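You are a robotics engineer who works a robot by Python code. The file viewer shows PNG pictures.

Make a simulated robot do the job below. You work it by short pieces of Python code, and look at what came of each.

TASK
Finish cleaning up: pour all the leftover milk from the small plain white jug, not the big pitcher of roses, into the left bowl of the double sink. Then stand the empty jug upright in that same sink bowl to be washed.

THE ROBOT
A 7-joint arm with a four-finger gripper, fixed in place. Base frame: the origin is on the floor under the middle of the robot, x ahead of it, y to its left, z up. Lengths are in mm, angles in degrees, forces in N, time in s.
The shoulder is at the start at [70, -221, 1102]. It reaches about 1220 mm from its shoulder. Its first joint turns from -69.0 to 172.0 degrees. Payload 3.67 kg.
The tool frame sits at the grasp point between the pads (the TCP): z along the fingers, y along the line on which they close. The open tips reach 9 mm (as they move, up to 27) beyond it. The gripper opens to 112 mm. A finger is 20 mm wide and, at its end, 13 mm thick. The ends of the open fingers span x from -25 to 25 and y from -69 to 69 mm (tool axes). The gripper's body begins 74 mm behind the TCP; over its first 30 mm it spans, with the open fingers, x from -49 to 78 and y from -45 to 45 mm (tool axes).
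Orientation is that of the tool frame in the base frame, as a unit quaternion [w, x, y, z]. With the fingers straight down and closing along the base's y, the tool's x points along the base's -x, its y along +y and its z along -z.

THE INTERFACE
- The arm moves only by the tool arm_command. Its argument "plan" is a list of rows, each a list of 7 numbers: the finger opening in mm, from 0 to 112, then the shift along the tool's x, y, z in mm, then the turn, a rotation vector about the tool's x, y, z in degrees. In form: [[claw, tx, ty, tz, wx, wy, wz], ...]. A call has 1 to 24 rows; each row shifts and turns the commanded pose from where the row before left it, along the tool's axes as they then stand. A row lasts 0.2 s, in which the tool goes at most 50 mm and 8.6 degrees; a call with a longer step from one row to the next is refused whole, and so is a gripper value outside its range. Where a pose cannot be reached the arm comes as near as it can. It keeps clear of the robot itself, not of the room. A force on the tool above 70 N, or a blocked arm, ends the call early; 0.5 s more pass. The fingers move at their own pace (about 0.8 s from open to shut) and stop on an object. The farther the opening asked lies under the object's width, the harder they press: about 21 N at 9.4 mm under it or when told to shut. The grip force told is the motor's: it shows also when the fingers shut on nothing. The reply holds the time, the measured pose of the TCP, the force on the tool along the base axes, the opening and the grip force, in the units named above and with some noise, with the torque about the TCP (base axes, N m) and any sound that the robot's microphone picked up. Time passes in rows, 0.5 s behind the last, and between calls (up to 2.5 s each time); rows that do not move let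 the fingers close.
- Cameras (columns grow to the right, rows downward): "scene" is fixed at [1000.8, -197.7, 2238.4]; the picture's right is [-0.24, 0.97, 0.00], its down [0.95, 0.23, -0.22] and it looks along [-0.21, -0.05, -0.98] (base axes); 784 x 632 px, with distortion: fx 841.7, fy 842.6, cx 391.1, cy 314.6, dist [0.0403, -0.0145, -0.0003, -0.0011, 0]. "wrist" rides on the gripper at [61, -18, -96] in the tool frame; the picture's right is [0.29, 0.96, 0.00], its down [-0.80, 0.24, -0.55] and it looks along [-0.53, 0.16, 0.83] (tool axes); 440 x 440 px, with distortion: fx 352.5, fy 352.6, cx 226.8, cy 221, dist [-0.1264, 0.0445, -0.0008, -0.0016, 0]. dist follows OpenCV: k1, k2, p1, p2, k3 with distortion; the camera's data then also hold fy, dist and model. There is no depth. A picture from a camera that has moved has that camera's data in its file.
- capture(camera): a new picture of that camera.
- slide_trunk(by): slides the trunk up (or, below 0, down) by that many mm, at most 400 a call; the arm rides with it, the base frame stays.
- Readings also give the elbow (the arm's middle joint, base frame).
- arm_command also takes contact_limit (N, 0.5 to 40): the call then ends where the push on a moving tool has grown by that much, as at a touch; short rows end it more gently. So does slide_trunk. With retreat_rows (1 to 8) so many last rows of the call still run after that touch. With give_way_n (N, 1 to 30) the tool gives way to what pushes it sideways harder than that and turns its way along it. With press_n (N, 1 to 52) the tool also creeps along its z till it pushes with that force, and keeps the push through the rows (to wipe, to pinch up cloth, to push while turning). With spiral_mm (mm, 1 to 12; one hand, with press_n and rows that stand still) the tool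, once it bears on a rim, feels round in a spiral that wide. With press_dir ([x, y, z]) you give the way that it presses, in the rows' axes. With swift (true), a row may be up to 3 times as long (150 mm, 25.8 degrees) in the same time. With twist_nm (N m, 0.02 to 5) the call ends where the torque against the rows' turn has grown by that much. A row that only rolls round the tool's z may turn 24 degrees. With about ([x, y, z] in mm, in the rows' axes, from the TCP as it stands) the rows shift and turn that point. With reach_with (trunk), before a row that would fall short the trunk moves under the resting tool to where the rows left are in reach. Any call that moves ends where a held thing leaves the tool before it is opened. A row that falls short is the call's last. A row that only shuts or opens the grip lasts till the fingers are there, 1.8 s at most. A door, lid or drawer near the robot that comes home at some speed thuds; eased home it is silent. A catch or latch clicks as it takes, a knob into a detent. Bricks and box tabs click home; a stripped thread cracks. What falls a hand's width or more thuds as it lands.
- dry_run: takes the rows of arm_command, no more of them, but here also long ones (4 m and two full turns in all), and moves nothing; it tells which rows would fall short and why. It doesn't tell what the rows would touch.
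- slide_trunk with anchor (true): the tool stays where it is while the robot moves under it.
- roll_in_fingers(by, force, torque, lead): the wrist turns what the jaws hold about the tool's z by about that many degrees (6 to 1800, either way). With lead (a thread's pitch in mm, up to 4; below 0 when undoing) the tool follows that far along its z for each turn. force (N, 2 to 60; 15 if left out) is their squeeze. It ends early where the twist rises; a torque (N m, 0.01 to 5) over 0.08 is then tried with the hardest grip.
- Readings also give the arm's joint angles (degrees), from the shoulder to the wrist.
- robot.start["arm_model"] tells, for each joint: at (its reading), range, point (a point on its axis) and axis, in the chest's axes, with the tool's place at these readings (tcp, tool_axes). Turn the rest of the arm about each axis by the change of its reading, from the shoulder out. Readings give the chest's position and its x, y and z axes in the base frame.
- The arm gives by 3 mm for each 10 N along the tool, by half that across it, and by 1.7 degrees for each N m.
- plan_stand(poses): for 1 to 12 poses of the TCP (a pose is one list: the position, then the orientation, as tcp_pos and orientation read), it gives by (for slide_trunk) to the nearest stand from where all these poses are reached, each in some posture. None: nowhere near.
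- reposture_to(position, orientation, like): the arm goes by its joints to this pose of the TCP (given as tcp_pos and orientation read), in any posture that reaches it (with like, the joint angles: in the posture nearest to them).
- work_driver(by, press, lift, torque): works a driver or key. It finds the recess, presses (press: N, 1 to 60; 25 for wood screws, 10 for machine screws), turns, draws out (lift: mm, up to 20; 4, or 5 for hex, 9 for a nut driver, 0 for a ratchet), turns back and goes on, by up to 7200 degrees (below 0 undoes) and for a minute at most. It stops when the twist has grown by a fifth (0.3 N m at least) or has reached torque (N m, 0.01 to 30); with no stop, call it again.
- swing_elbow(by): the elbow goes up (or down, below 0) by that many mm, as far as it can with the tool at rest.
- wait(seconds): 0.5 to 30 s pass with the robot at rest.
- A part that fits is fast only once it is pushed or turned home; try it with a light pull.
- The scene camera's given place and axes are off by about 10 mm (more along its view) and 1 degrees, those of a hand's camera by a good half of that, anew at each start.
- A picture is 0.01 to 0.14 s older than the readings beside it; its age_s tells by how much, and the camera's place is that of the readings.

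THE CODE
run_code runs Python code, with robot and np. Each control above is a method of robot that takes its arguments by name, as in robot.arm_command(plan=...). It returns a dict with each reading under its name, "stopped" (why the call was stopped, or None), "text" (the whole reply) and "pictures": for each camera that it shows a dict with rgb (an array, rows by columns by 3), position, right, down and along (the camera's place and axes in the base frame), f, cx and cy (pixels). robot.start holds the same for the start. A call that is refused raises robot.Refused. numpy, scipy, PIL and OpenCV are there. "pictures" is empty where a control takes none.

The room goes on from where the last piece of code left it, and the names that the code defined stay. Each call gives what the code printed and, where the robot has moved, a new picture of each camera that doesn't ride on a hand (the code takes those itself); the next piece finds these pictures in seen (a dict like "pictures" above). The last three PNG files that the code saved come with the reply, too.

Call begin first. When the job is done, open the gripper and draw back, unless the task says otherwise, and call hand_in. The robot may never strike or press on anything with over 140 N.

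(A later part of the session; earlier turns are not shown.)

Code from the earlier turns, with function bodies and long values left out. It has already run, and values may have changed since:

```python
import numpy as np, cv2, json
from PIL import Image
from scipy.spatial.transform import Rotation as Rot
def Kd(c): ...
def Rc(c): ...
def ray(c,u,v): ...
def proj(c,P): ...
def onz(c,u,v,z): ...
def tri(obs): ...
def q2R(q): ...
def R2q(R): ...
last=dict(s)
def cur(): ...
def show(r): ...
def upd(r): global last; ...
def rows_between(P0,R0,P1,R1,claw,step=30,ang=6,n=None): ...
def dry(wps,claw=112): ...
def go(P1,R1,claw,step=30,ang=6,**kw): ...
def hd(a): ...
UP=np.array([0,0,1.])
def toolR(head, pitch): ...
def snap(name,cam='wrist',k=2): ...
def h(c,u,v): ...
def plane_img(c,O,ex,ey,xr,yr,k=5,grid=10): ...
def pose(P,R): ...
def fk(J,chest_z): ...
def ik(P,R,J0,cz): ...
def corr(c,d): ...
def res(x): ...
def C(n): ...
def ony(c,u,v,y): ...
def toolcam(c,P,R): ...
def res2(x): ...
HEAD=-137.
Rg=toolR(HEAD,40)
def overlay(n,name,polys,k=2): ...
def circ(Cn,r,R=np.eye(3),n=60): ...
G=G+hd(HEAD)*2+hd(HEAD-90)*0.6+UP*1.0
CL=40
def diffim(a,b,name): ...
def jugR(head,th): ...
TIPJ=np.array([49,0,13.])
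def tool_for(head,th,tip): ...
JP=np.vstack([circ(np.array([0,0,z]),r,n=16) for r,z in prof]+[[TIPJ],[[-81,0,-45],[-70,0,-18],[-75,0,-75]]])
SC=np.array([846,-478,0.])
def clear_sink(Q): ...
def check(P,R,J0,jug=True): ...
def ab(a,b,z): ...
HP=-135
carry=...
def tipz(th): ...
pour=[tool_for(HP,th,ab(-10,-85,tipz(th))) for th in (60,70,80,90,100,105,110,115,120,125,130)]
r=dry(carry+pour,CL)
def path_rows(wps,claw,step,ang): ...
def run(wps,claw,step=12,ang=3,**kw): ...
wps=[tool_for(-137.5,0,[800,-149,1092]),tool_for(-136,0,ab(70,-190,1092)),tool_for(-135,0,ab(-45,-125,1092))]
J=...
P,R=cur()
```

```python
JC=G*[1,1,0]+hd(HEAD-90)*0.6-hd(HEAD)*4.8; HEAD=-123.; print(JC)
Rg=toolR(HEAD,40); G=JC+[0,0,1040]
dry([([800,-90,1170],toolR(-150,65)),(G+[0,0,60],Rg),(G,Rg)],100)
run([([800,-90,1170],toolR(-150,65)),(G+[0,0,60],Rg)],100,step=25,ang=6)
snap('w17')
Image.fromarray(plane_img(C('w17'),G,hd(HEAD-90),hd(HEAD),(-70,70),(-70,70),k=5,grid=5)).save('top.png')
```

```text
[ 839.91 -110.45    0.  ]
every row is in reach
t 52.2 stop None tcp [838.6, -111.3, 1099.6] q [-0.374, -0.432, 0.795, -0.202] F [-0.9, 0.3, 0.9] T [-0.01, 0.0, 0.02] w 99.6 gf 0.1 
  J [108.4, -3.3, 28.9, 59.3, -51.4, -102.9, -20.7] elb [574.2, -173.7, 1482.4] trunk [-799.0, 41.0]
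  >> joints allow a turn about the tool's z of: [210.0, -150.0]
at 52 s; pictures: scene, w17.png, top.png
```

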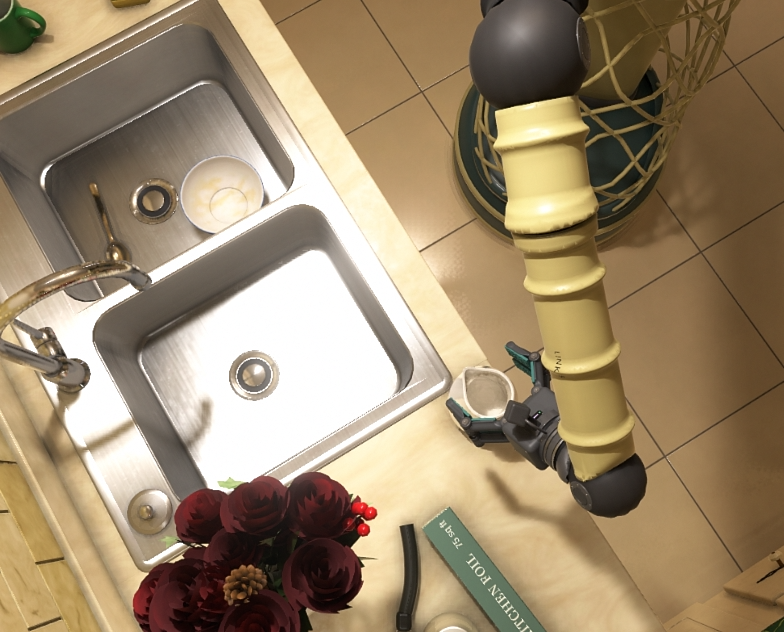

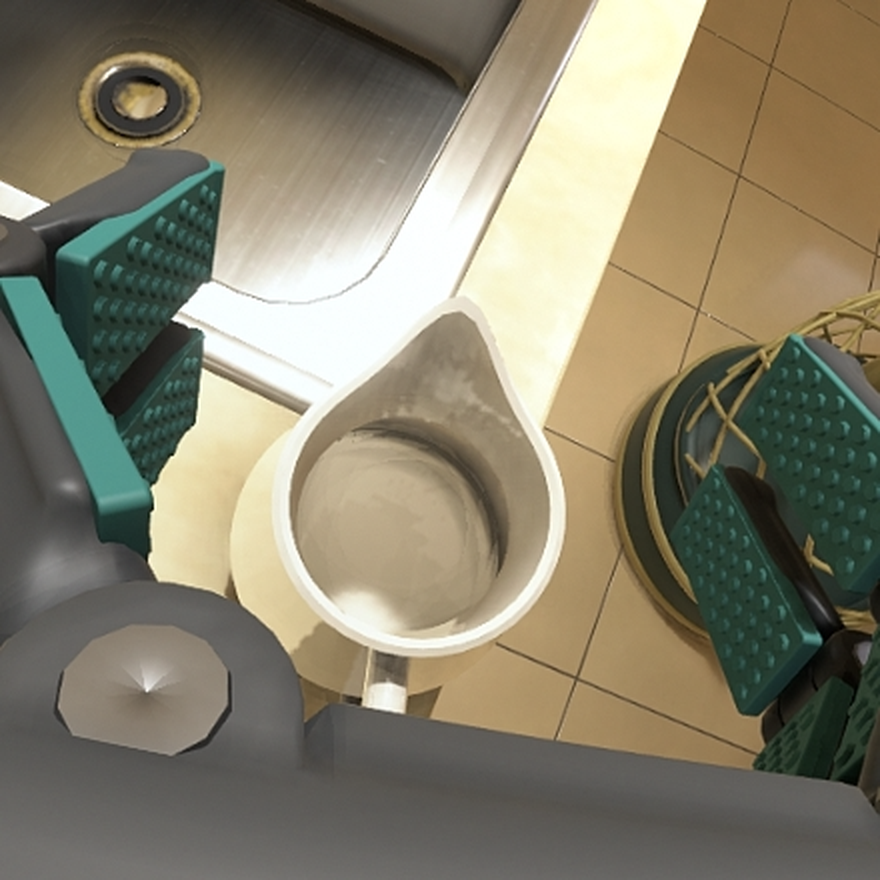

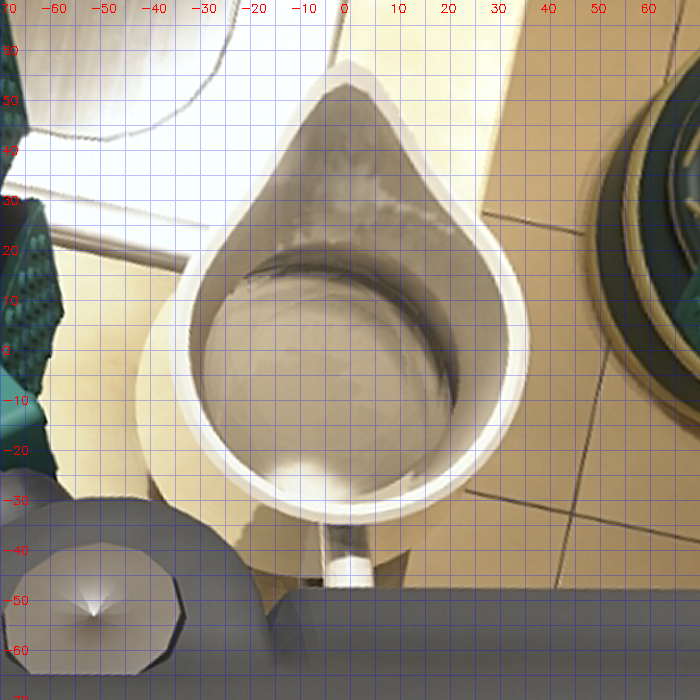

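```python
JC=JC+hd(HEAD)*1.0; HEAD=-122.3; Rg=toolR(HEAD,40); G=JC+[0,0,1040]
go(G+[0,0,18],Rg,90,step=8)
def meanF(r):
    for l in r['text'].split('\n'):
        if l.startswith('mean force'): return np.array(json.loads(l.split(':',1)[1]))
def quiet(r):
    global last
    last=r; return r
def step_w(d,claw,hold=4):
    P,R=cur(); t=R.T@np.array(d,float)
    r=quiet(robot.arm_command(plan=[[claw,*map(float,t),0,0,0]]+[[claw,0,0,0,0,0,0]]*hold))
    print(r['clock'],r['tcp_pos'],'F',meanF(r),'T',r['ft_torque'],'w',r['gripper_width'],'gf',r['grasp_force'],r['stopped'] or '')
    return r
upd(robot.arm_command(plan=[[w,0,0,0,0,0,0] for w in (80,76,72,68,64,58,50,40,40,40)]))
snap('w18')
for i in range(7):
    r=step_w([0,0,-1.0],40)
    if meanF(r)[2]>20: break
c=snap('w19')
```

```text
t 53.7 stop None tcp [839.8, -110.1, 1056.9] q [-0.37, -0.435, 0.795, -0.205] F [0.5, -0.8, -0.2] T [0.01, 0.0, 0.05] w 89.9 gf 0.0 
  J [105.4, -3.7, 28.7, 58.1, -52.5, -100.9, -19.9] elb [580.5, -172.1, 1456.1] trunk [-799.0, 41.0]
  >> joints allow a turn about the tool's z of: [210.0, -160.0]
t 56.3 stop None tcp [839.5, -109.8, 1057.4] q [-0.37, -0.437, 0.794, -0.206] F [-1.5, 0.2, 1.5] T [-0.03, -0.02, -0.03] w 70.3 gf 20.2 
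  J [105.5, -3.7, 28.6, 58.3, -52.7, -100.7, -20.2] elb [578.5, -170.0, 1456.5] trunk [-799.0, 41.0]
  >> mean force: [-0.63, 0.1, 0.86]
  >> joints allow a turn about the tool's z of: [210.0, -160.0]
57.4 [839.5, -109.8, 1057.4] F [-0.79  0.22  3.78] T [-0.01, -0.02, -0.01] w 70.3 gf 20.5 
58.5 [839.5, -109.8, 1057.4] F [-1.3  -0.05  6.07] T [0.02, 0.02, 0.02] w 70.3 gf 20.5 
59.6 [839.5, -109.8, 1057.4] F [-1.75 -0.62  8.49] T [0.01, 0.04, 0.08] w 70.3 gf 20.3 
60.7 [839.5, -109.8, 1057.3] F [-2.03 -0.7  10.66] T [0.03, 0.01, -0.04] w 70.3 gf 20.4 
61.8 [839.6, -109.8, 1057.3] F [-2.35 -0.92 13.04] T [0.03, 0.05, 0.07] w 70.3 gf 20.3 
62.9 [839.6, -109.7, 1057.2] F [-1.98 -1.28 14.71] T [0.05, 0.04, 0.05] w 70.3 gf 20.6 
64.0 [839.7, -109.6, 1056.4] F [-2.24 -1.22 15.63] T [0.07, 0.03, 0.12] w 70.3 gf 20.3
at 64 s; pictures: scene, w18.png, w19.png
```

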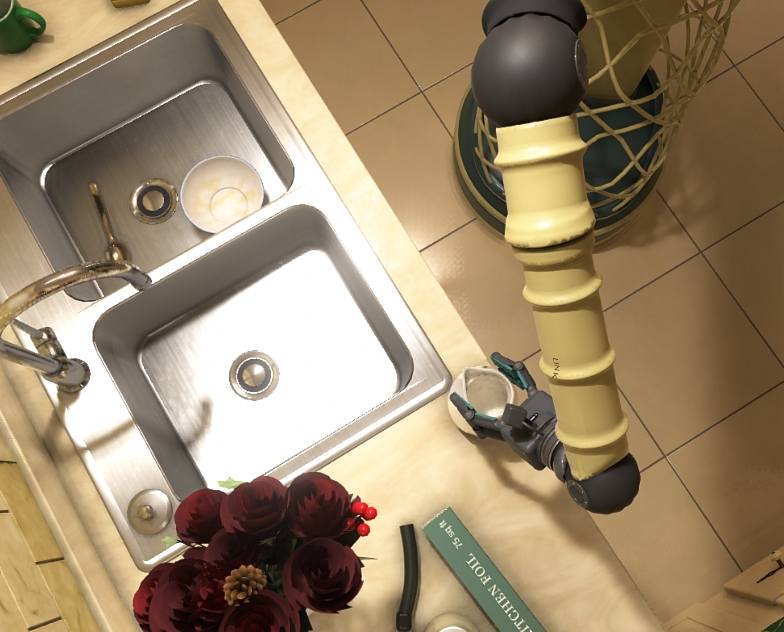

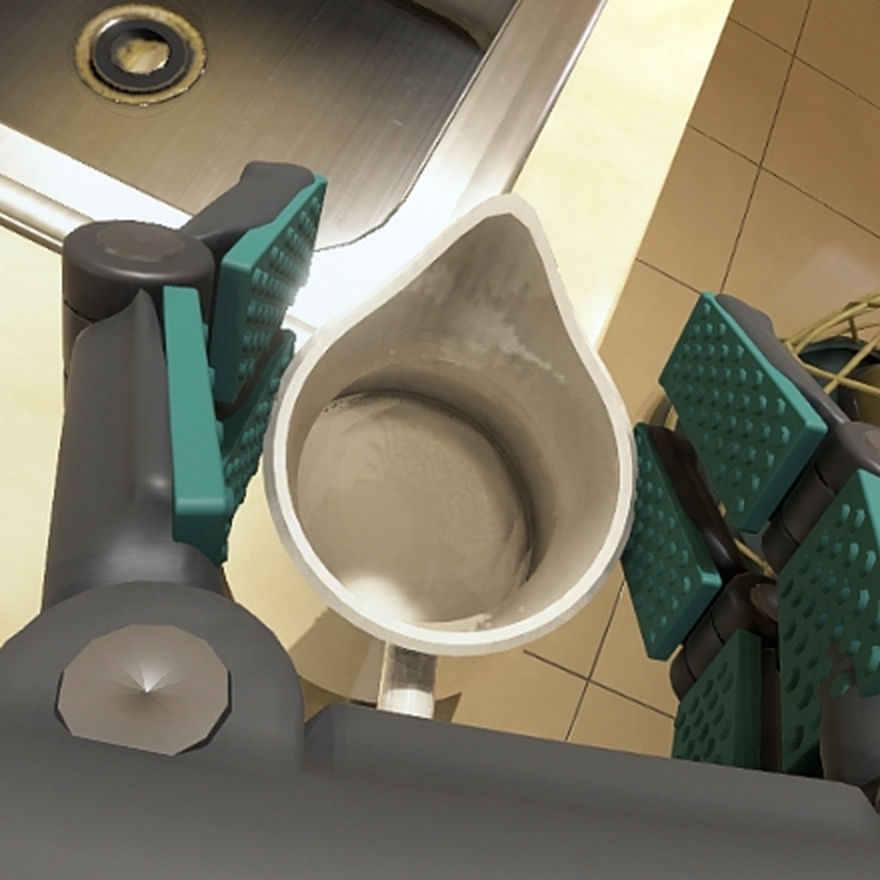

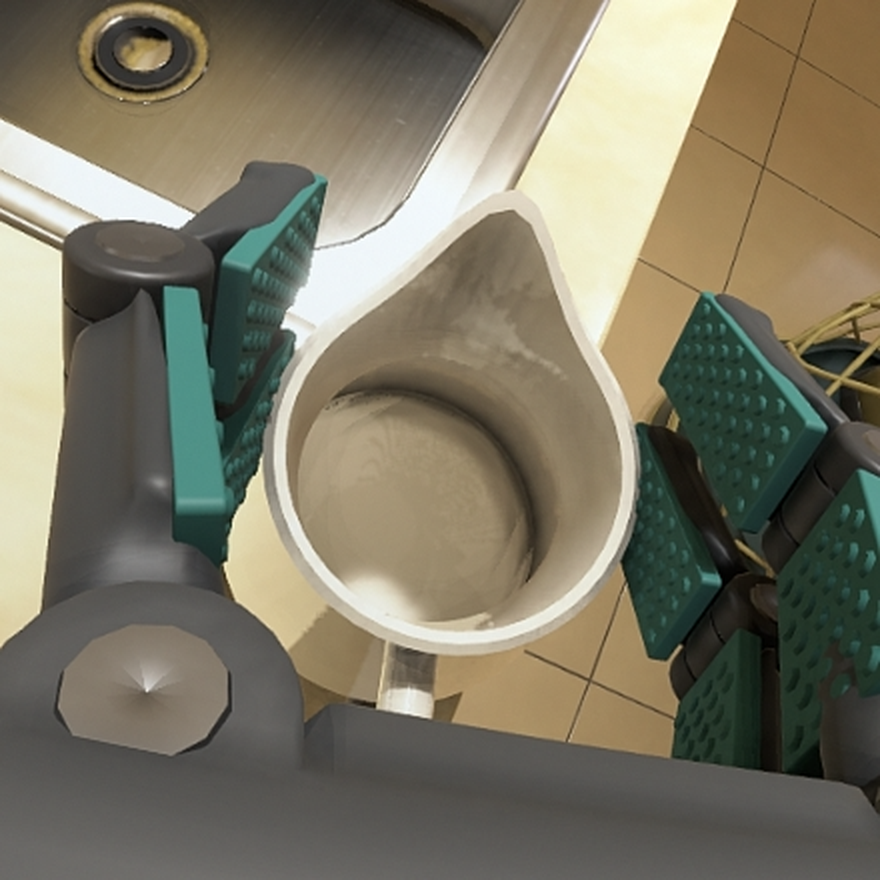

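```python
for i in range(2): r=step_w([0,0,2.6],40)
def meanT(n=6,claw=40):
    Ts=[];Fs=[]
    for i in range(n):
        r=quiet(robot.arm_command(plan=[[claw,0,0,0,0,0,0]])); Ts.append(r['ft_torque']);Fs.append(r['force'])
    return np.mean(Fs,0),np.mean(Ts,0)
def twist_test(Cw,angs,claw=40):
    tot=0
    for a in angs:
        P,R=cur(); ab_=R.T@(Cw-P)
        if a: quiet(robot.arm_command(plan=[[claw,0,0,0,0,-a,0]],about=[float(x) for x in ab_]))
        tot+=a
        F,T=meanT(4,claw); P,R=cur(); Tc=T-np.cross((Cw-P)/1000,F)
        print('turn',tot,'pitch %.1f'%np.degrees(np.arcsin(-R[2,2])),'F tool-head/up %.1f %.1f'%(F@hd(HEAD),F[2]),'Ty %.3f'%(Tc@R[:,1]),'w',last['gripper_width'],P)
twist_test(G,[0,1,1,1,1])
c=snap('w20')
```

```text
65.1 [839.7, -109.6, 1056.4] F [-2.48 -0.62  7.93] T [0.04, 0.01, 0.09] w 70.3 gf 20.4 
66.2 [839.5, -109.7, 1056.4] F [1.64 0.25 0.79] T [-0.01, -0.07, 0.0] w 70.3 gf 20.0 
turn 0 pitch 40.0 F tool-head/up -1.3 0.9 Ty -0.038 w 70.3 [ 839.5 -109.7 1056.4]
turn 1 pitch 40.9 F tool-head/up 0.2 0.6 Ty 0.098 w 70.3 [ 839.7 -110.  1056.4]
turn 2 pitch 42.2 F tool-head/up -0.1 1.1 Ty 0.032 w 70.3 [ 839.  -111.1 1056.7]
turn 3 pitch 43.0 F tool-head/up -0.1 0.8 Ty 0.126 w 70.3 [ 838.8 -110.6 1057.5]
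turn 4 pitch 44.0 F tool-head/up -0.1 0.9 Ty 0.077 w 70.3 [ 838.1 -110.7 1056.5]
at 74 s; pictures: scene, w20.png
```

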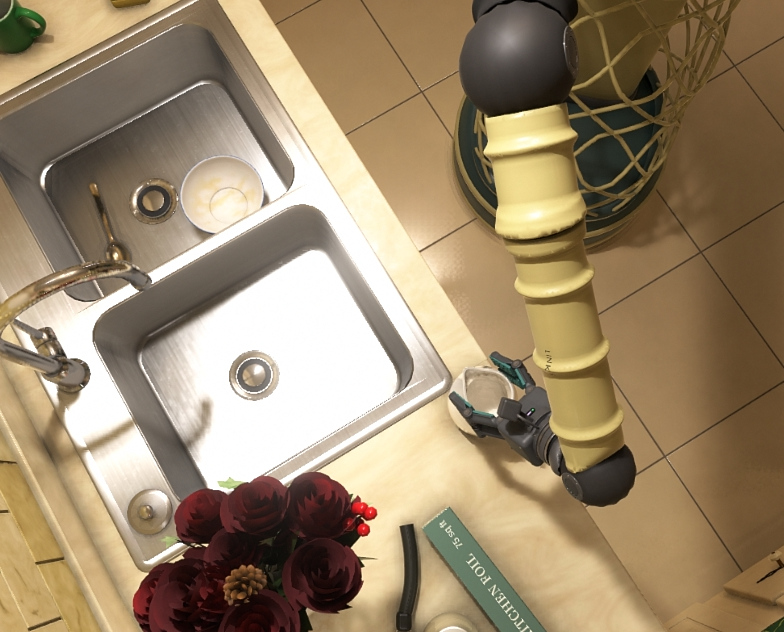

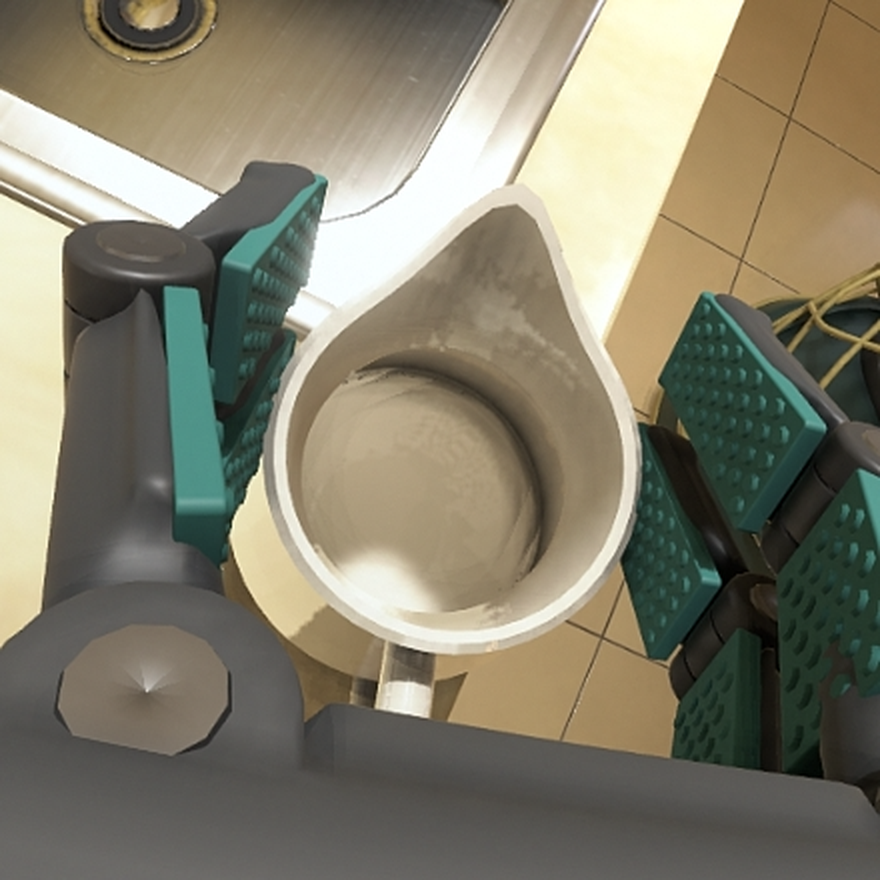

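```python
P,R=cur()
def yawed(P,R,Cw,d,dP):
    Z=Rot.from_euler('z',d,degrees=True).as_matrix(); return Cw+Z@(P-Cw)+np.array(dP,float),Z@R
dP=hd(45)*25+hd(-45)*2
w1=(P+[0,0,4],R); w2=yawed(P,R,G,-31,dP+[0,0,4]); w3=yawed(P,R,G,-31,dP+[0,0,-1])
J=np.array(last['joint angles'])
for a_,b_ in (w1,w2,w3): J=check(a_,b_,J,False)
dry([w1,w2,w3,(w3[0]+[0,0,50],w3[1])],40)
```

```text
[ 838. -111. 1060.] jug 999 hand 105 arm 238 tap 377 rose 146 [107.  -2.  29.  62. -52. -96. -19.] e 0.0
[ 858.  -94. 1060.] jug 999 hand 105 arm 238 tap 379 rose 129 [  99.   -2.   32.   42.  -37. -109.   -2.] e 0.0
[ 858.  -94. 1056.] jug 999 hand 100 arm 233 tap 379 rose 130 [  99.   -2.   32.   42.  -37. -109.   -2.] e 0.0
every row is in reach
at 74 s; pictures: scene
```

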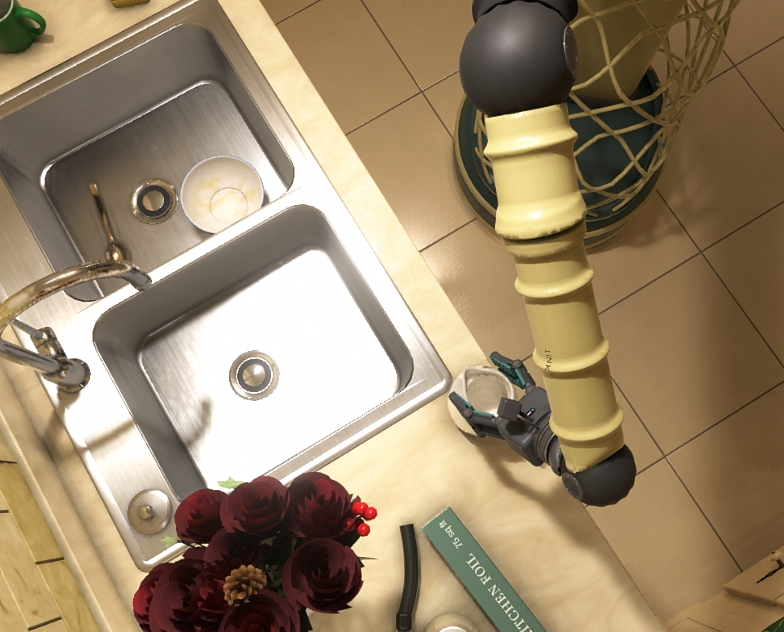

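```python
for i in range(3): r=step_w([0,0,1.8],40,hold=3)
if meanF(r)[2]<-4:
    P,R=cur()
    w2=yawed(P,R,G,-31,dP)
    rows=rows_between(P,R,w2[0],w2[1],40,n=16)
    r=upd(robot.arm_command(plan=rows+[[40,0,0,0,0,0,0]]*3))
    c=snap('w21')
```

```text
75.9 [838.8, -111.2, 1058.0] F [ 0.04 -0.43  0.09] T [-0.01, 0.02, 0.0] w 70.3 gf 20.8 
76.8 [838.0, -111.1, 1060.1] F [-0.32 -0.19 -3.64] T [-0.04, 0.01, 0.0] w 70.3 gf 20.4 
77.7 [839.5, -111.3, 1062.0] F [ 0.09  0.34 -4.13] T [-0.04, 0.04, -0.01] w 70.3 gf 20.5 
t 82.4 stop None tcp [857.4, -94.6, 1061.3] q [-0.382, -0.214, 0.895, -0.088] F [-0.5, -0.1, -3.8] T [0.0, 0.02, 0.04] w 70.3 gf 20.1 
  J [99.1, -1.9, 31.0, 41.6, -36.0, -109.7, -2.6] elb [586.6, -186.1, 1402.9] trunk [-799.0, 41.0]
  >> mean force: [0.15, -0.15, -4.53]
  >> joints allow a turn about the tool's z of: [190.0, -170.0]
at 82 s; pictures: scene, w21.png
```

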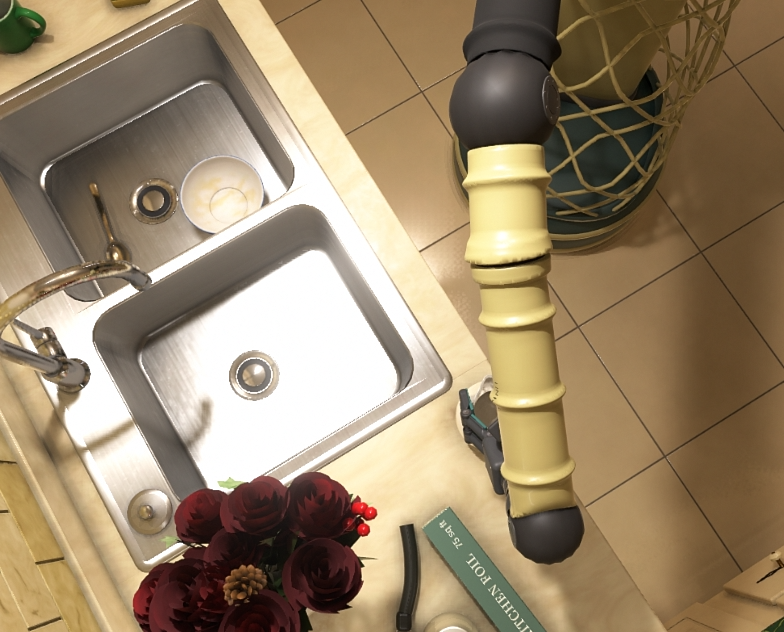

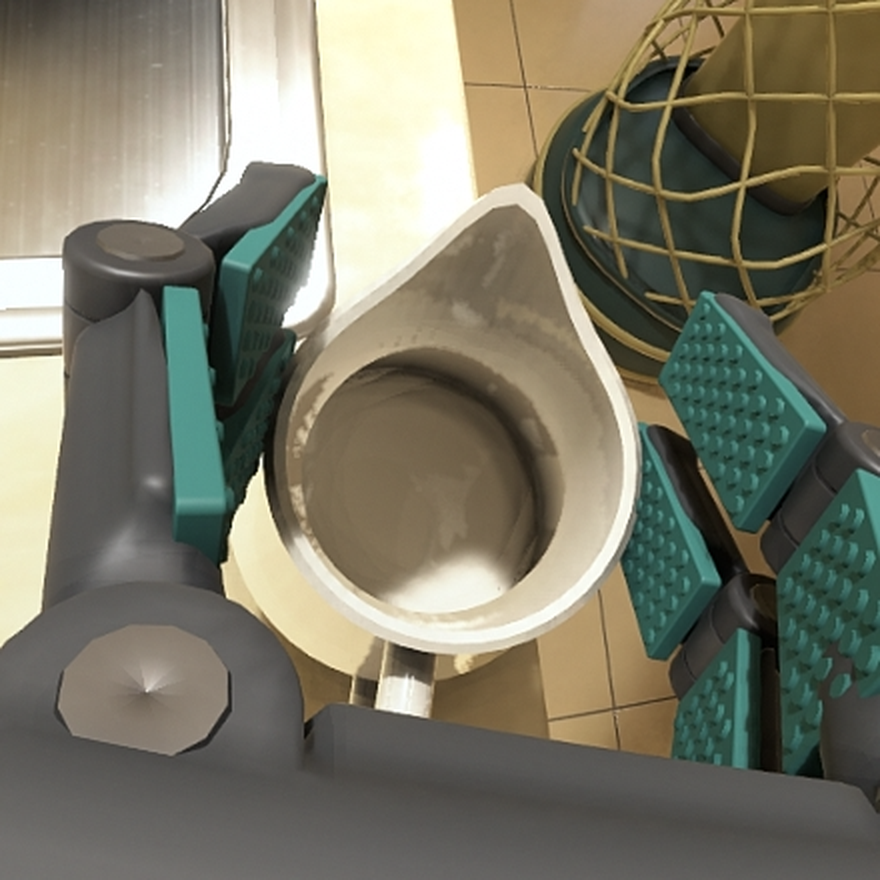

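```python
for i in range(4):
    r=step_w([0,0,-1.5],40,hold=3)
    if meanF(r)[2]>-0.5: break
upd(robot.arm_command(plan=[[w,0,0,0,0,0,0] for w in (60,66,72,78,86,96,104)]))
P,R=cur()
go(P+[0,0,50],R,104,step=10)
snap('w22')
HEAD=-153.3; G=np.array([858,-94.6,1040.])
Image.fromarray(plane_img(C('w22'),G,hd(HEAD-90),hd(HEAD),(-70,70),(-70,70),k=5,grid=5)).save('top.png')
```

```text
83.2 [858.1, -95.1, 1059.6] F [-0.17 -0.04 -4.95] T [-0.03, 0.01, -0.02] w 70.3 gf 20.6 
84.2 [858.5, -94.4, 1059.0] F [-0.1   0.02 -4.46] T [-0.01, 0.05, 0.01] w 70.3 gf 20.5 
85.5 [860.2, -94.7, 1058.0] F [-0.04 -0.02 -4.36] T [-0.04, -0.01, 0.0] w 70.3 gf 20.2 
86.4 [857.9, -94.2, 1057.4] F [-0.65  0.51  0.31] T [-0.08, 0.05, 0.0] w 70.3 gf 20.1 
t 89.7 stop None tcp [857.7, -94.2, 1057.6] q [-0.38, -0.213, 0.896, -0.087] F [0.0, -0.1, 0.2] T [0.0, 0.0, 0.0] w 104.5 gf 0.1 
  J [98.9, -2.0, 30.7, 41.4, -35.9, -109.3, -2.7] elb [589.1, -183.4, 1399.9] trunk [-799.0, 41.0]
  >> mean force: [-0.24, 0.23, -0.35]
  >> joints allow a turn about the tool's z of: [190.0, -170.0]
t 91.1 stop None tcp [858.4, -93.3, 1106.5] q [-0.38, -0.214, 0.895, -0.088] F [-0.2, 0.3, -0.5] T [-0.07, -0.01, 0.03] w 104.5 gf 0.1 
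  J [102.8, -1.6, 30.7, 43.7, -34.6, -110.9, -2.5] elb [582.7, -189.1, 1434.5] trunk [-799.0, 41.0]
  >> joints allow a turn about the tool's z of: [190.0, -170.0]
at 91 s; pictures: scene, w22.png, top.png
```

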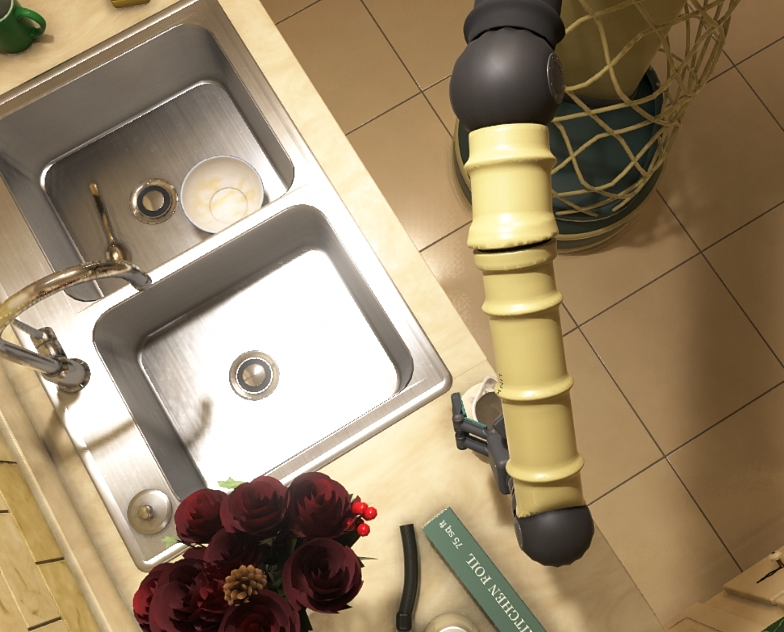

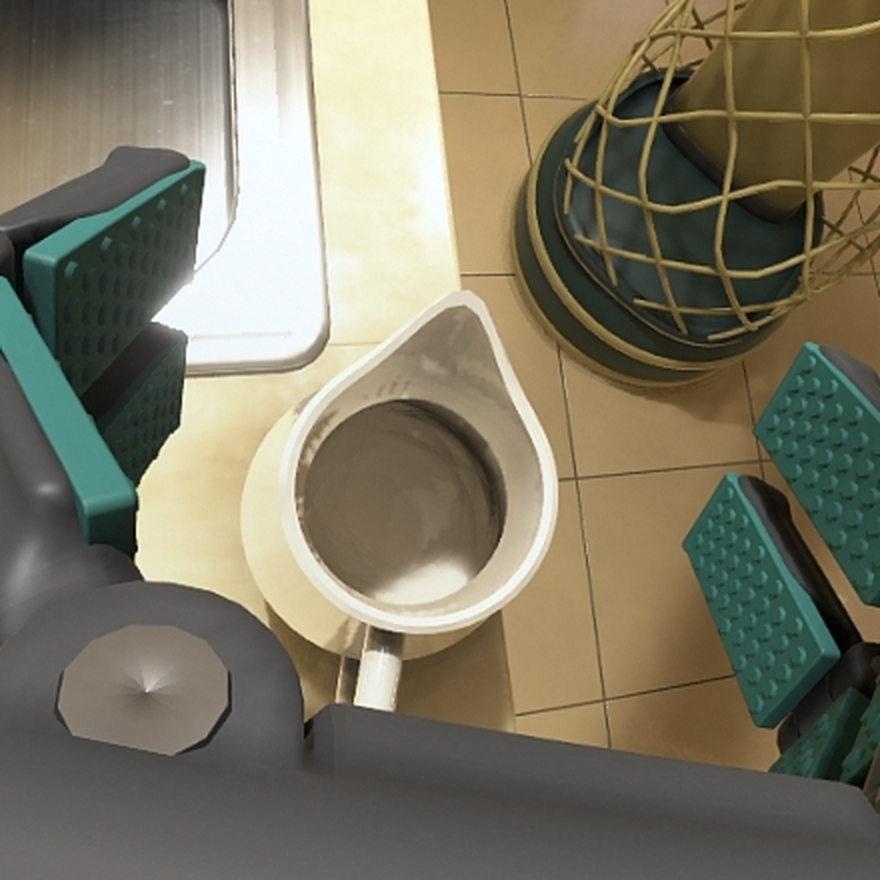

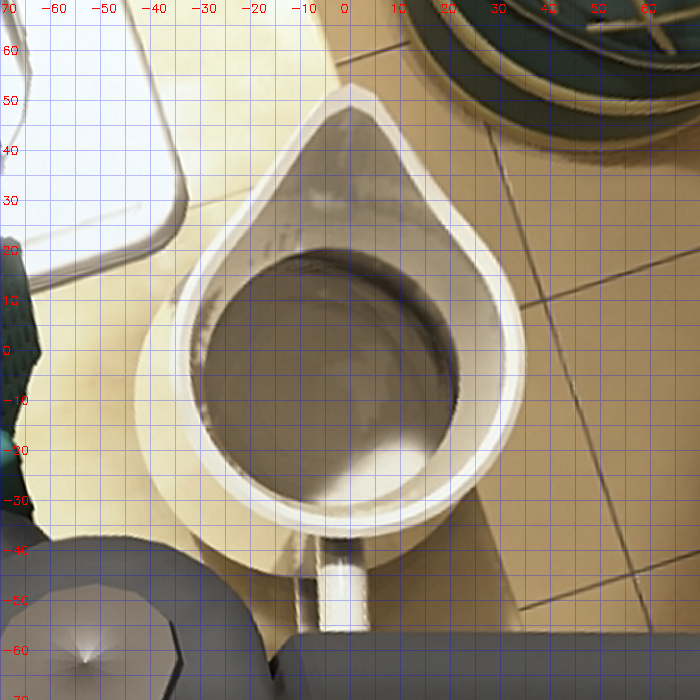

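```python
JC=np.array([859.9,-94,0]); JH=-153.3
BH=-39.5; Rb=toolR(BH,8); B=JC+[0,0,947]-hd(BH)*2
RJT=Rb.T@jugR(JH,0); OJT=Rb.T@(JC+[0,0,1040]-B); TIPT=OJT+RJT@TIPJ; JPT=OJT+JP@RJT.T
def jugR2(head,th,gam):
    # tilt by th toward 'head'; the spout lies gam degrees to the right of that direction
    return jugR(head,th)@Rot.from_euler('z',-gam,degrees=True).as_matrix()
def tool2(head,th,gam,tip=None,tcp=None):
    R=jugR2(head,th,gam)@RJT.T
    return (np.array(tip,float)-R@TIPT if tcp is None else np.array(tcp,float)),R
appr=[(np.array([830,-60,1170.]),toolR(-135,55)),(np.array([770,10,1150.]),toolR(-85,45)),(B-hd(BH)*150+[0,0,130],toolR(BH,25)),(B-110*Rb[:,2],Rb),(B,Rb)]
GAM=20; PH=-130
for cz in (1351,1200):
    last['chest position']=[0,0,cz]
    J=np.array(last['joint angles'])
    for P,R in appr: J=check(P,R,J,False)
    for th,z in ((0,1010),(40,1005),(70,1000),(90,1003),(105,1010),(125,1020)):
        P,R=tool2(PH,th,GAM,tcp=ab(70,-40,z)); J=check(P,R,J); t=P+R@TIPT; print('     tip a,b,z',((t-SC)@hd(45)).round(),((t-SC)@hd(-45)).round(),t[2].round())
    print()
last['chest position']=[0,0,1351]
r=dry(appr,112)
```

```text
[ 830.  -60. 1170.] jug 999 hand 216 arm 375 tap 418 rose 176 [116.   1.  36.  64. -42. -97.  -8.] e 0.0
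[ 770.   10. 1150.] jug 999 hand 195 arm 331 tap 535 rose 268 [122.  -7.  38.  85. -66. -87. -29.] e 0.0
[ 743.    3. 1077.] jug 999 hand 125 arm 195 tap 489 rose 338 [ 123.  -15.   30.  108. -107.  -76.  -22.] e 0.0
[774. -23. 962.] jug 999 hand 3 arm 17 tap 465 rose 341 [ 106.  -22.   18.   96. -114.  -88.  -13.] e 0.0
[858. -93. 947.] jug 999 hand -269 arm 2 tap 392 rose 266 [ 103.  -17.   12.   88. -120.  -81.  -17.] e 0.0
[ 867. -400. 1010.] jug 86 hand 62 arm 65 tap 78 rose 140 [ 111.    2.   -4.  101. -146.  -72.   -3.] e 0.0
     tip a,b,z 23.0 -51.0 1116.0
[ 867. -400. 1005.] jug 95 hand 38 arm 43 tap 101 rose 129 [ 109.   13.    5.  100. -158.  -82.   29.] e 0.0
     tip a,b,z -34.0 -46.0 1057.0
[ 867. -400. 1000.] jug 88 hand 30 arm 21 tap 141 rose 133 [ 106.   17.    8.   99. -163.  -88.   55.] e 0.0
     tip a,b,z -46.0 -45.0 993.0
[ 867. -400. 1003.] jug 82 hand 25 arm 12 tap 130 rose 139 [ 105.   16.    9.   98. -163.  -91.   75.] e 0.0
     tip a,b,z -37.0 -45.0 957.0
[ 867. -400. 1010.] jug 86 hand 28 arm 12 tap 113 rose 150 [ 105.   17.   10.   98. -163.  -93.   89.] e 0.0
     tip a,b,z -21.0 -47.0 938.0
[ 867. -400. 1020.] jug 90 hand 31 arm 14 tap 97 rose 167 [ 104.   19.   13.   97. -163.  -96.  106.] e 0.0
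     tip a,b,z 8.0 -49.0 922.0

[ 830.  -60. 1170.] jug 999 hand 216 arm 375 tap 418 rose 176 [ 124.    1.   38.   61.  -40. -107.  -12.] e 0.0
[ 770.   10. 1150.] jug 999 hand 195 arm 331 tap 526 rose 268 [131.  -3.  43.  84. -63. -96. -36.] e 0.0
[ 743.    3. 1077.] jug 999 hand 125 arm 195 tap 489 rose 338 [ 135.   -6.   39.  111. -103.  -80.  -35.] e 0.0
[774. -23. 962.] jug 999 hand 3 arm 17 tap 465 rose 341 [ 121.  -16.   27.  105. -114.  -89.  -20.] e 0.0
[858. -93. 947.] jug 999 hand -269 arm 2 tap 392 rose 266 [ 118.  -11.   20.   98. -120.  -83.  -23.] e 0.0
[ 867. -400. 1010.] jug 86 hand 62 arm 65 tap 78 rose 140 [ 127.    9.    2.  109. -147.  -70.  -16.] e 0.0
     tip a,b,z 23.0 -51.0 1116.0
[ 867. -400. 1005.] jug 95 hand 38 arm 43 tap 101 rose 129 [ 124.   22.   11.  109. -160.  -80.   15.] e 0.0
     tip a,b,z -34.0 -46.0 1057.0
[ 867. -400. 1000.] jug 88 hand 30 arm 21 tap 141 rose 133 [ 122.   21.   10.  109. -163.  -84.   47.] e 0.0
     tip a,b,z -46.0 -45.0 993.0
[ 867. -400. 1003.] jug 82 hand 25 arm 12 tap 130 rose 139 [ 121.   20.   10.  108. -163.  -87.   68.] e 0.0
     tip a,b,z -37.0 -45.0 957.0
[ 867. -400. 1010.] jug 86 hand 28 arm 12 tap 113 rose 150 [ 121.   21.   11.  107. -163.  -90.   81.] e 0.0
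     tip a,b,z -21.0 -47.0 938.0
[ 867. -400. 1020.] jug 90 hand 31 arm 14 tap 97 rose 167 [ 120.   23.   14.  107. -163.  -93.   98.] e 0.0
     tip a,b,z 8.0 -49.0 922.0

every row is in reach
at 91 s; pictures: scene
```

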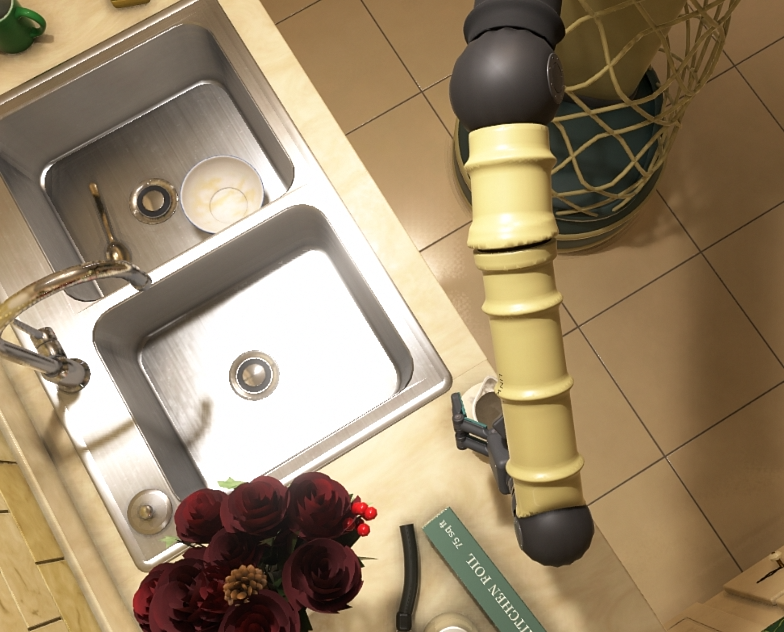

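```python
r=run(appr[:3],112,step=25,ang=6)
snap('w23')
if not r['stopped']:
    r=run(appr[3:4],112,step=15,ang=4)
    snap('w24')
    Image.fromarray(plane_img(C('w24'),JC,hd(BH-90),UP,(-90,70),(890,1060),k=6,grid=5)).save('side.png')
```

```text
t 95.9 stop None tcp [742.3, 1.4, 1075.6] q [0.184, 0.792, -0.285, 0.507] F [0.6, -0.3, 0.5] T [0.04, 0.01, 0.0] w 112.1 gf 0.1 
  J [121.3, -11.9, 32.8, 107.3, -108.7, -80.3, -23.6] elb [519.1, -97.1, 1584.6] trunk [-799.0, 41.0]
  >> joints allow a turn about the tool's z of: [220.0, -90.0]
t 98.2 stop None tcp [775.5, -21.5, 962.8] q [0.222, 0.71, -0.255, 0.617] F [0.8, 0.6, -0.4] T [0.01, -0.01, -0.04] w 112.1 gf 0.0 
  J [103.4, -15.0, 24.4, 95.4, -121.2, -95.3, -17.5] elb [561.9, -68.7, 1434.2] trunk [-799.0, 41.0]
  >> joints allow a turn about the tool's z of: [210.0, -160.0]
at 98 s; pictures: scene, w23.png, w24.png, side.png
```

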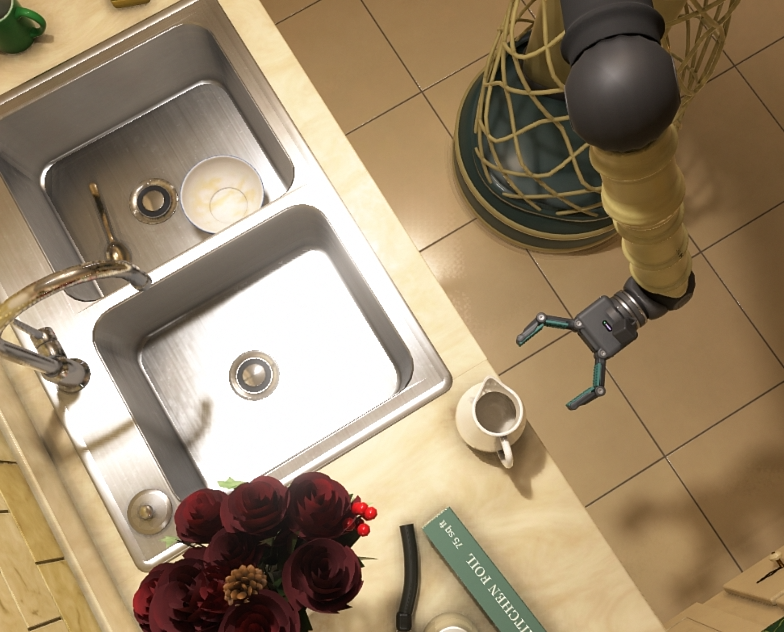

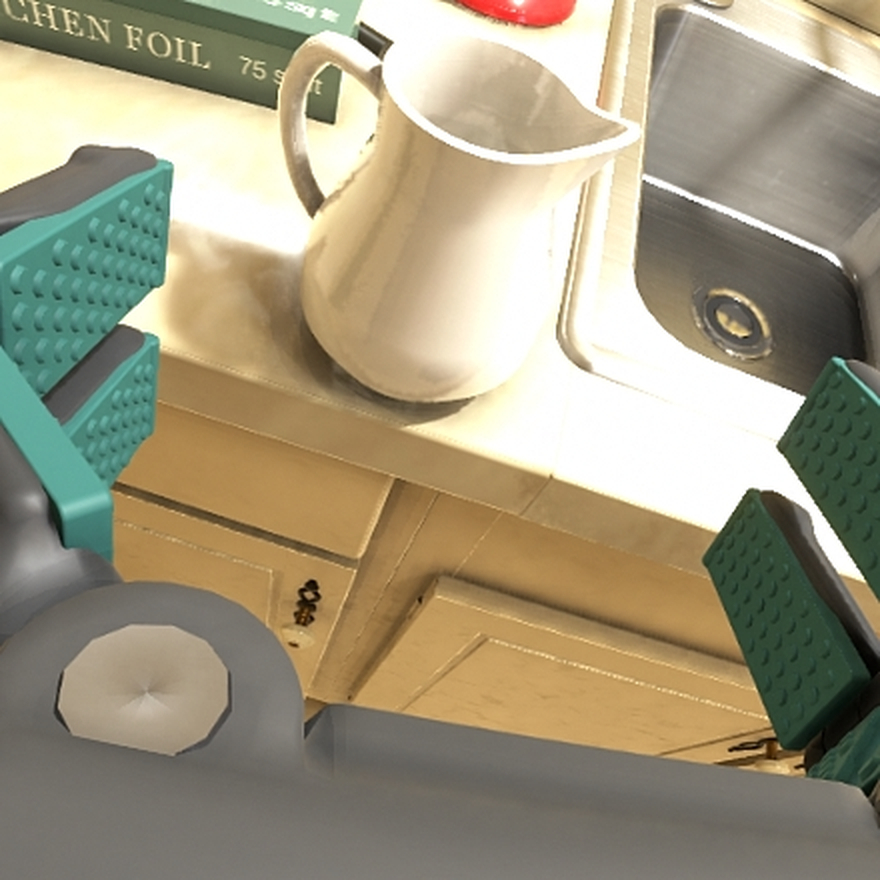

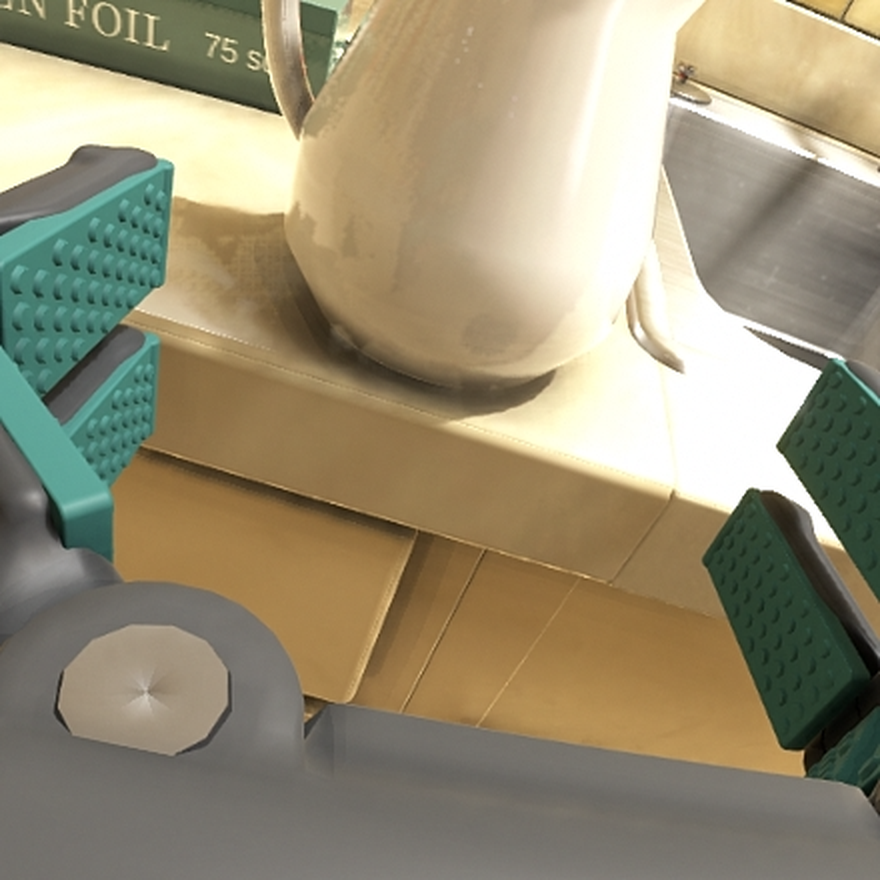

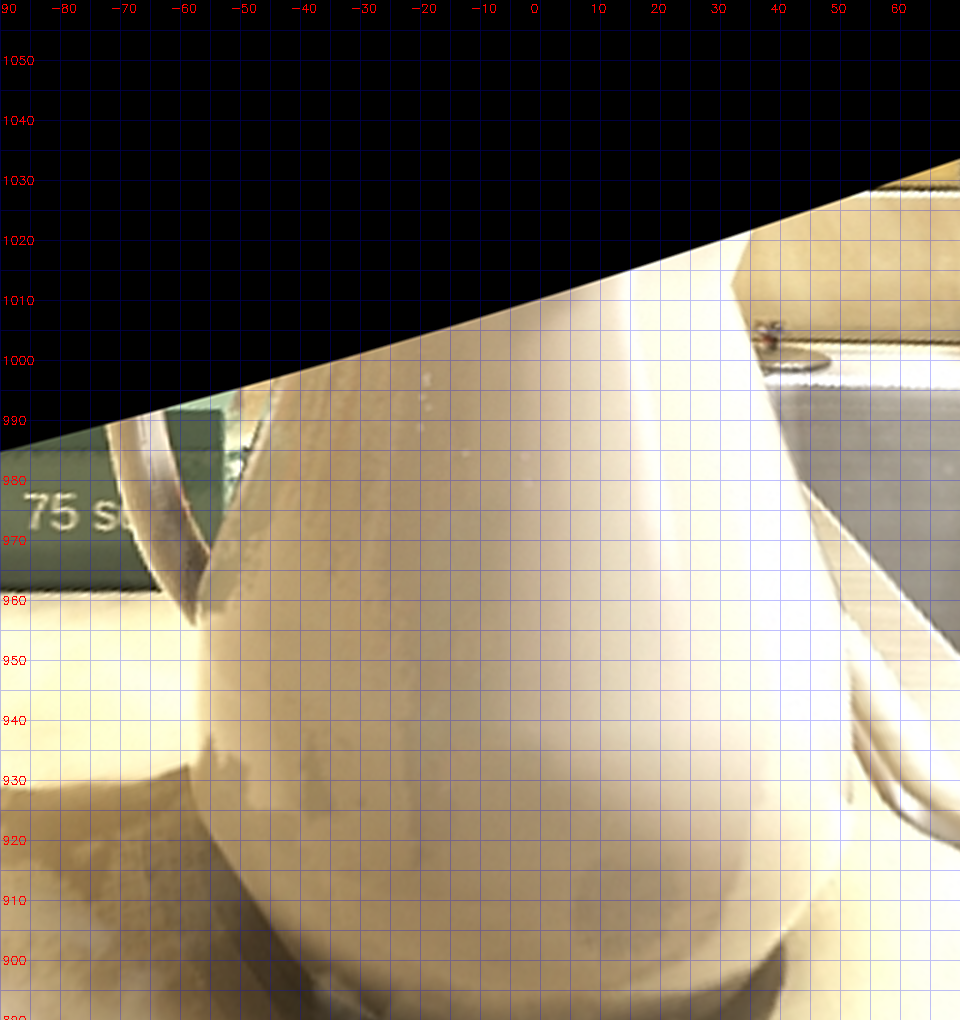

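```python
print('seam',tri([h(C('w23'),552,476),h(C('w24'),674,490),h(C('w2'),398,246),h(C('w1'),367,202),h(C('w6'),497,281)]))
print('seam',tri([h(C('w23'),552,476),h(C('w24'),674,490)]))
print('foilb',tri([h(C('w23'),335,123),h(C('w2'),675,457),h(C('w6'),373,631)]))
def cyl_img(c,az0,name,daz=22,el=(-45,-5),k=22):
    az=np.arange(az0+daz,az0-daz,-1/k); e=np.arange(el[1],el[0],-1/k)
    A,E=np.meshgrid(np.radians(az),np.radians(e))
    P=c['position']+200*np.stack([np.cos(A)*np.cos(E),np.sin(A)*np.cos(E),np.sin(E)],-1)
    uv=proj(c,P.reshape(-1,3)).reshape(*A.shape,2).astype(np.float32)
    im=cv2.remap(c['rgb'],uv[...,0],uv[...,1],cv2.INTER_CUBIC).astype(float)
    im=(255*(im/255).clip(0,1)**2.2).astype(np.uint8).copy()
    for d in range(-daz,daz+1):
        u=int((daz-d)*k); cv2.line(im,(u,0),(u,14),(255,0,0),1); cv2.line(im,(u,im.shape[0]-14),(u,im.shape[0]),(255,0,0),1)
        if d%2==0: cv2.putText(im,str(d),(u-8,28),0,.4,(255,0,0),1)
    Image.fromarray(im).save(name+'.png')
c=C('w24'); d=JC-c['position']; az0=np.degrees(np.arctan2(d[1],d[0])); D0=np.hypot(*d[:2]); print(c['position'],az0,D0)
cyl_img(c,az0,'cyl')
c=C('w23'); d=JC-c['position']; az1=np.degrees(np.arctan2(d[1],d[0])); D1=np.hypot(*d[:2]); print(c['position'],az1,D1)
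cyl_img(c,az1,'cyl2',el=(-58,-18))
```

```text
seam (array([ 768.4 , -113.07,  909.01]), array([2.8 , 3.28, 1.88, 2.33, 2.17]))
seam (array([ 770.62, -110.7 ,  911.91]), array([0.13, 0.13]))
foilb (array([1005.88, -125.95,  913.68]), array([2.56, 0.35, 2.29]))
[ 720.7    52.66 1033.57] -46.495902170468014 202.20278430637342
[ 708.78   61.02 1168.64] -45.729656563535755 216.48682245275813
at 98 s; pictures: cyl.png, cyl2.png
```

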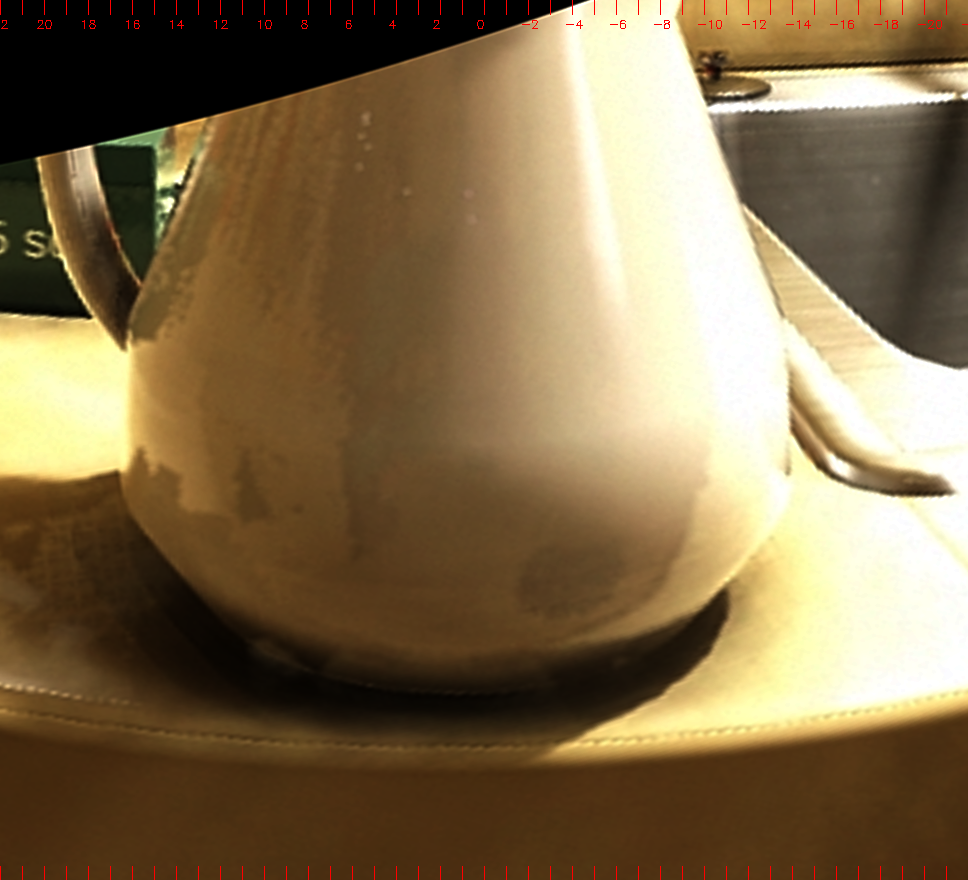

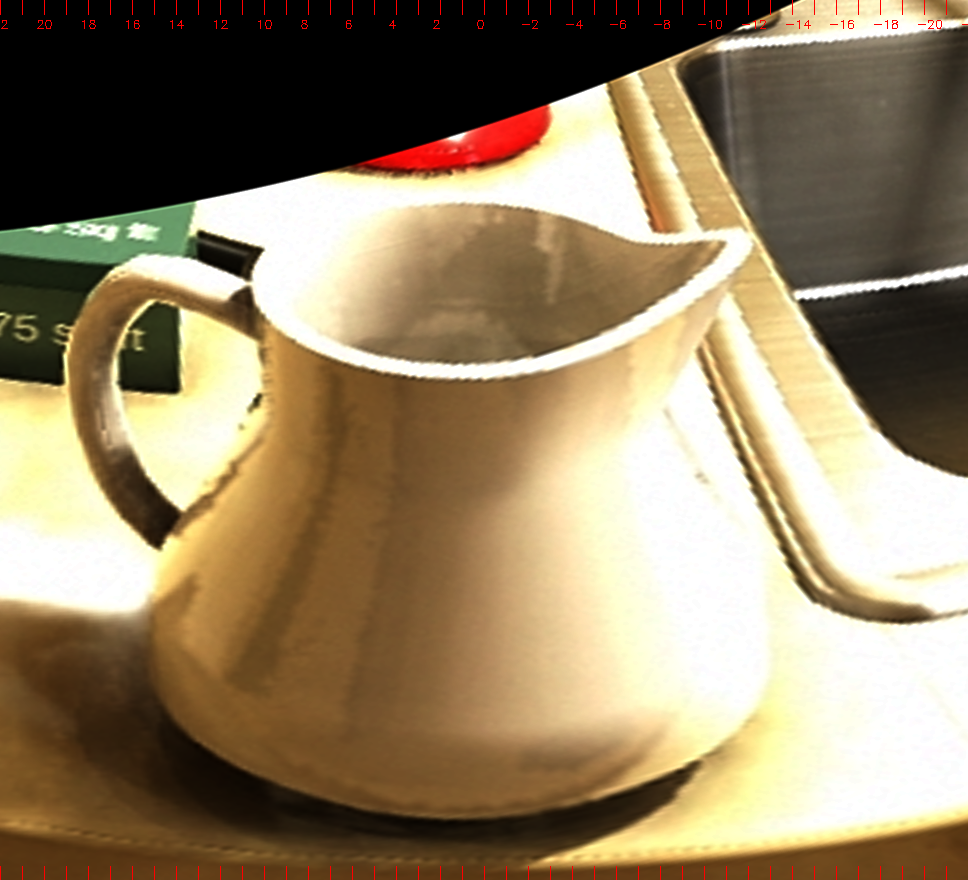

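```python
JC=JC+hd(44)*4.3; B=JC+[0,0,947]-hd(BH)*2
go(B-58*Rb[:,2],Rb,112,step=10,contact_limit=4)
snap('w25')
c=C('w25'); d=JC-c['position']; az0=np.degrees(np.arctan2(d[1],d[0])); D0=np.hypot(*d[:2]); print(c['position'],az0,D0)
cyl_img(c,az0,'cyl',daz=26,el=(-50,-15),k=20)
P,R=cur(); print('jug axis in tool',R.T@(JC+[0,0,947]-P))
```

```text
t 100.6 stop None tcp [815.7, -53.8, 954.7] q [0.221, 0.711, -0.255, 0.617] F [0.0, -0.4, -0.8] T [-0.01, 0.0, -0.02] w 112.1 gf 0.0 
  J [103.0, -13.0, 21.6, 92.2, -123.5, -91.1, -19.1] elb [566.1, -91.5, 1429.9] trunk [-799.0, 41.0]
  >> joints allow a turn about the tool's z of: [220.0, -160.0]
[ 761.9    19.76 1024.47] -47.616188941659786 149.97354620979024
jug axis in tool [ 0.86 -1.3  60.65]
at 101 s; pictures: scene, w25.png, cyl.png
```

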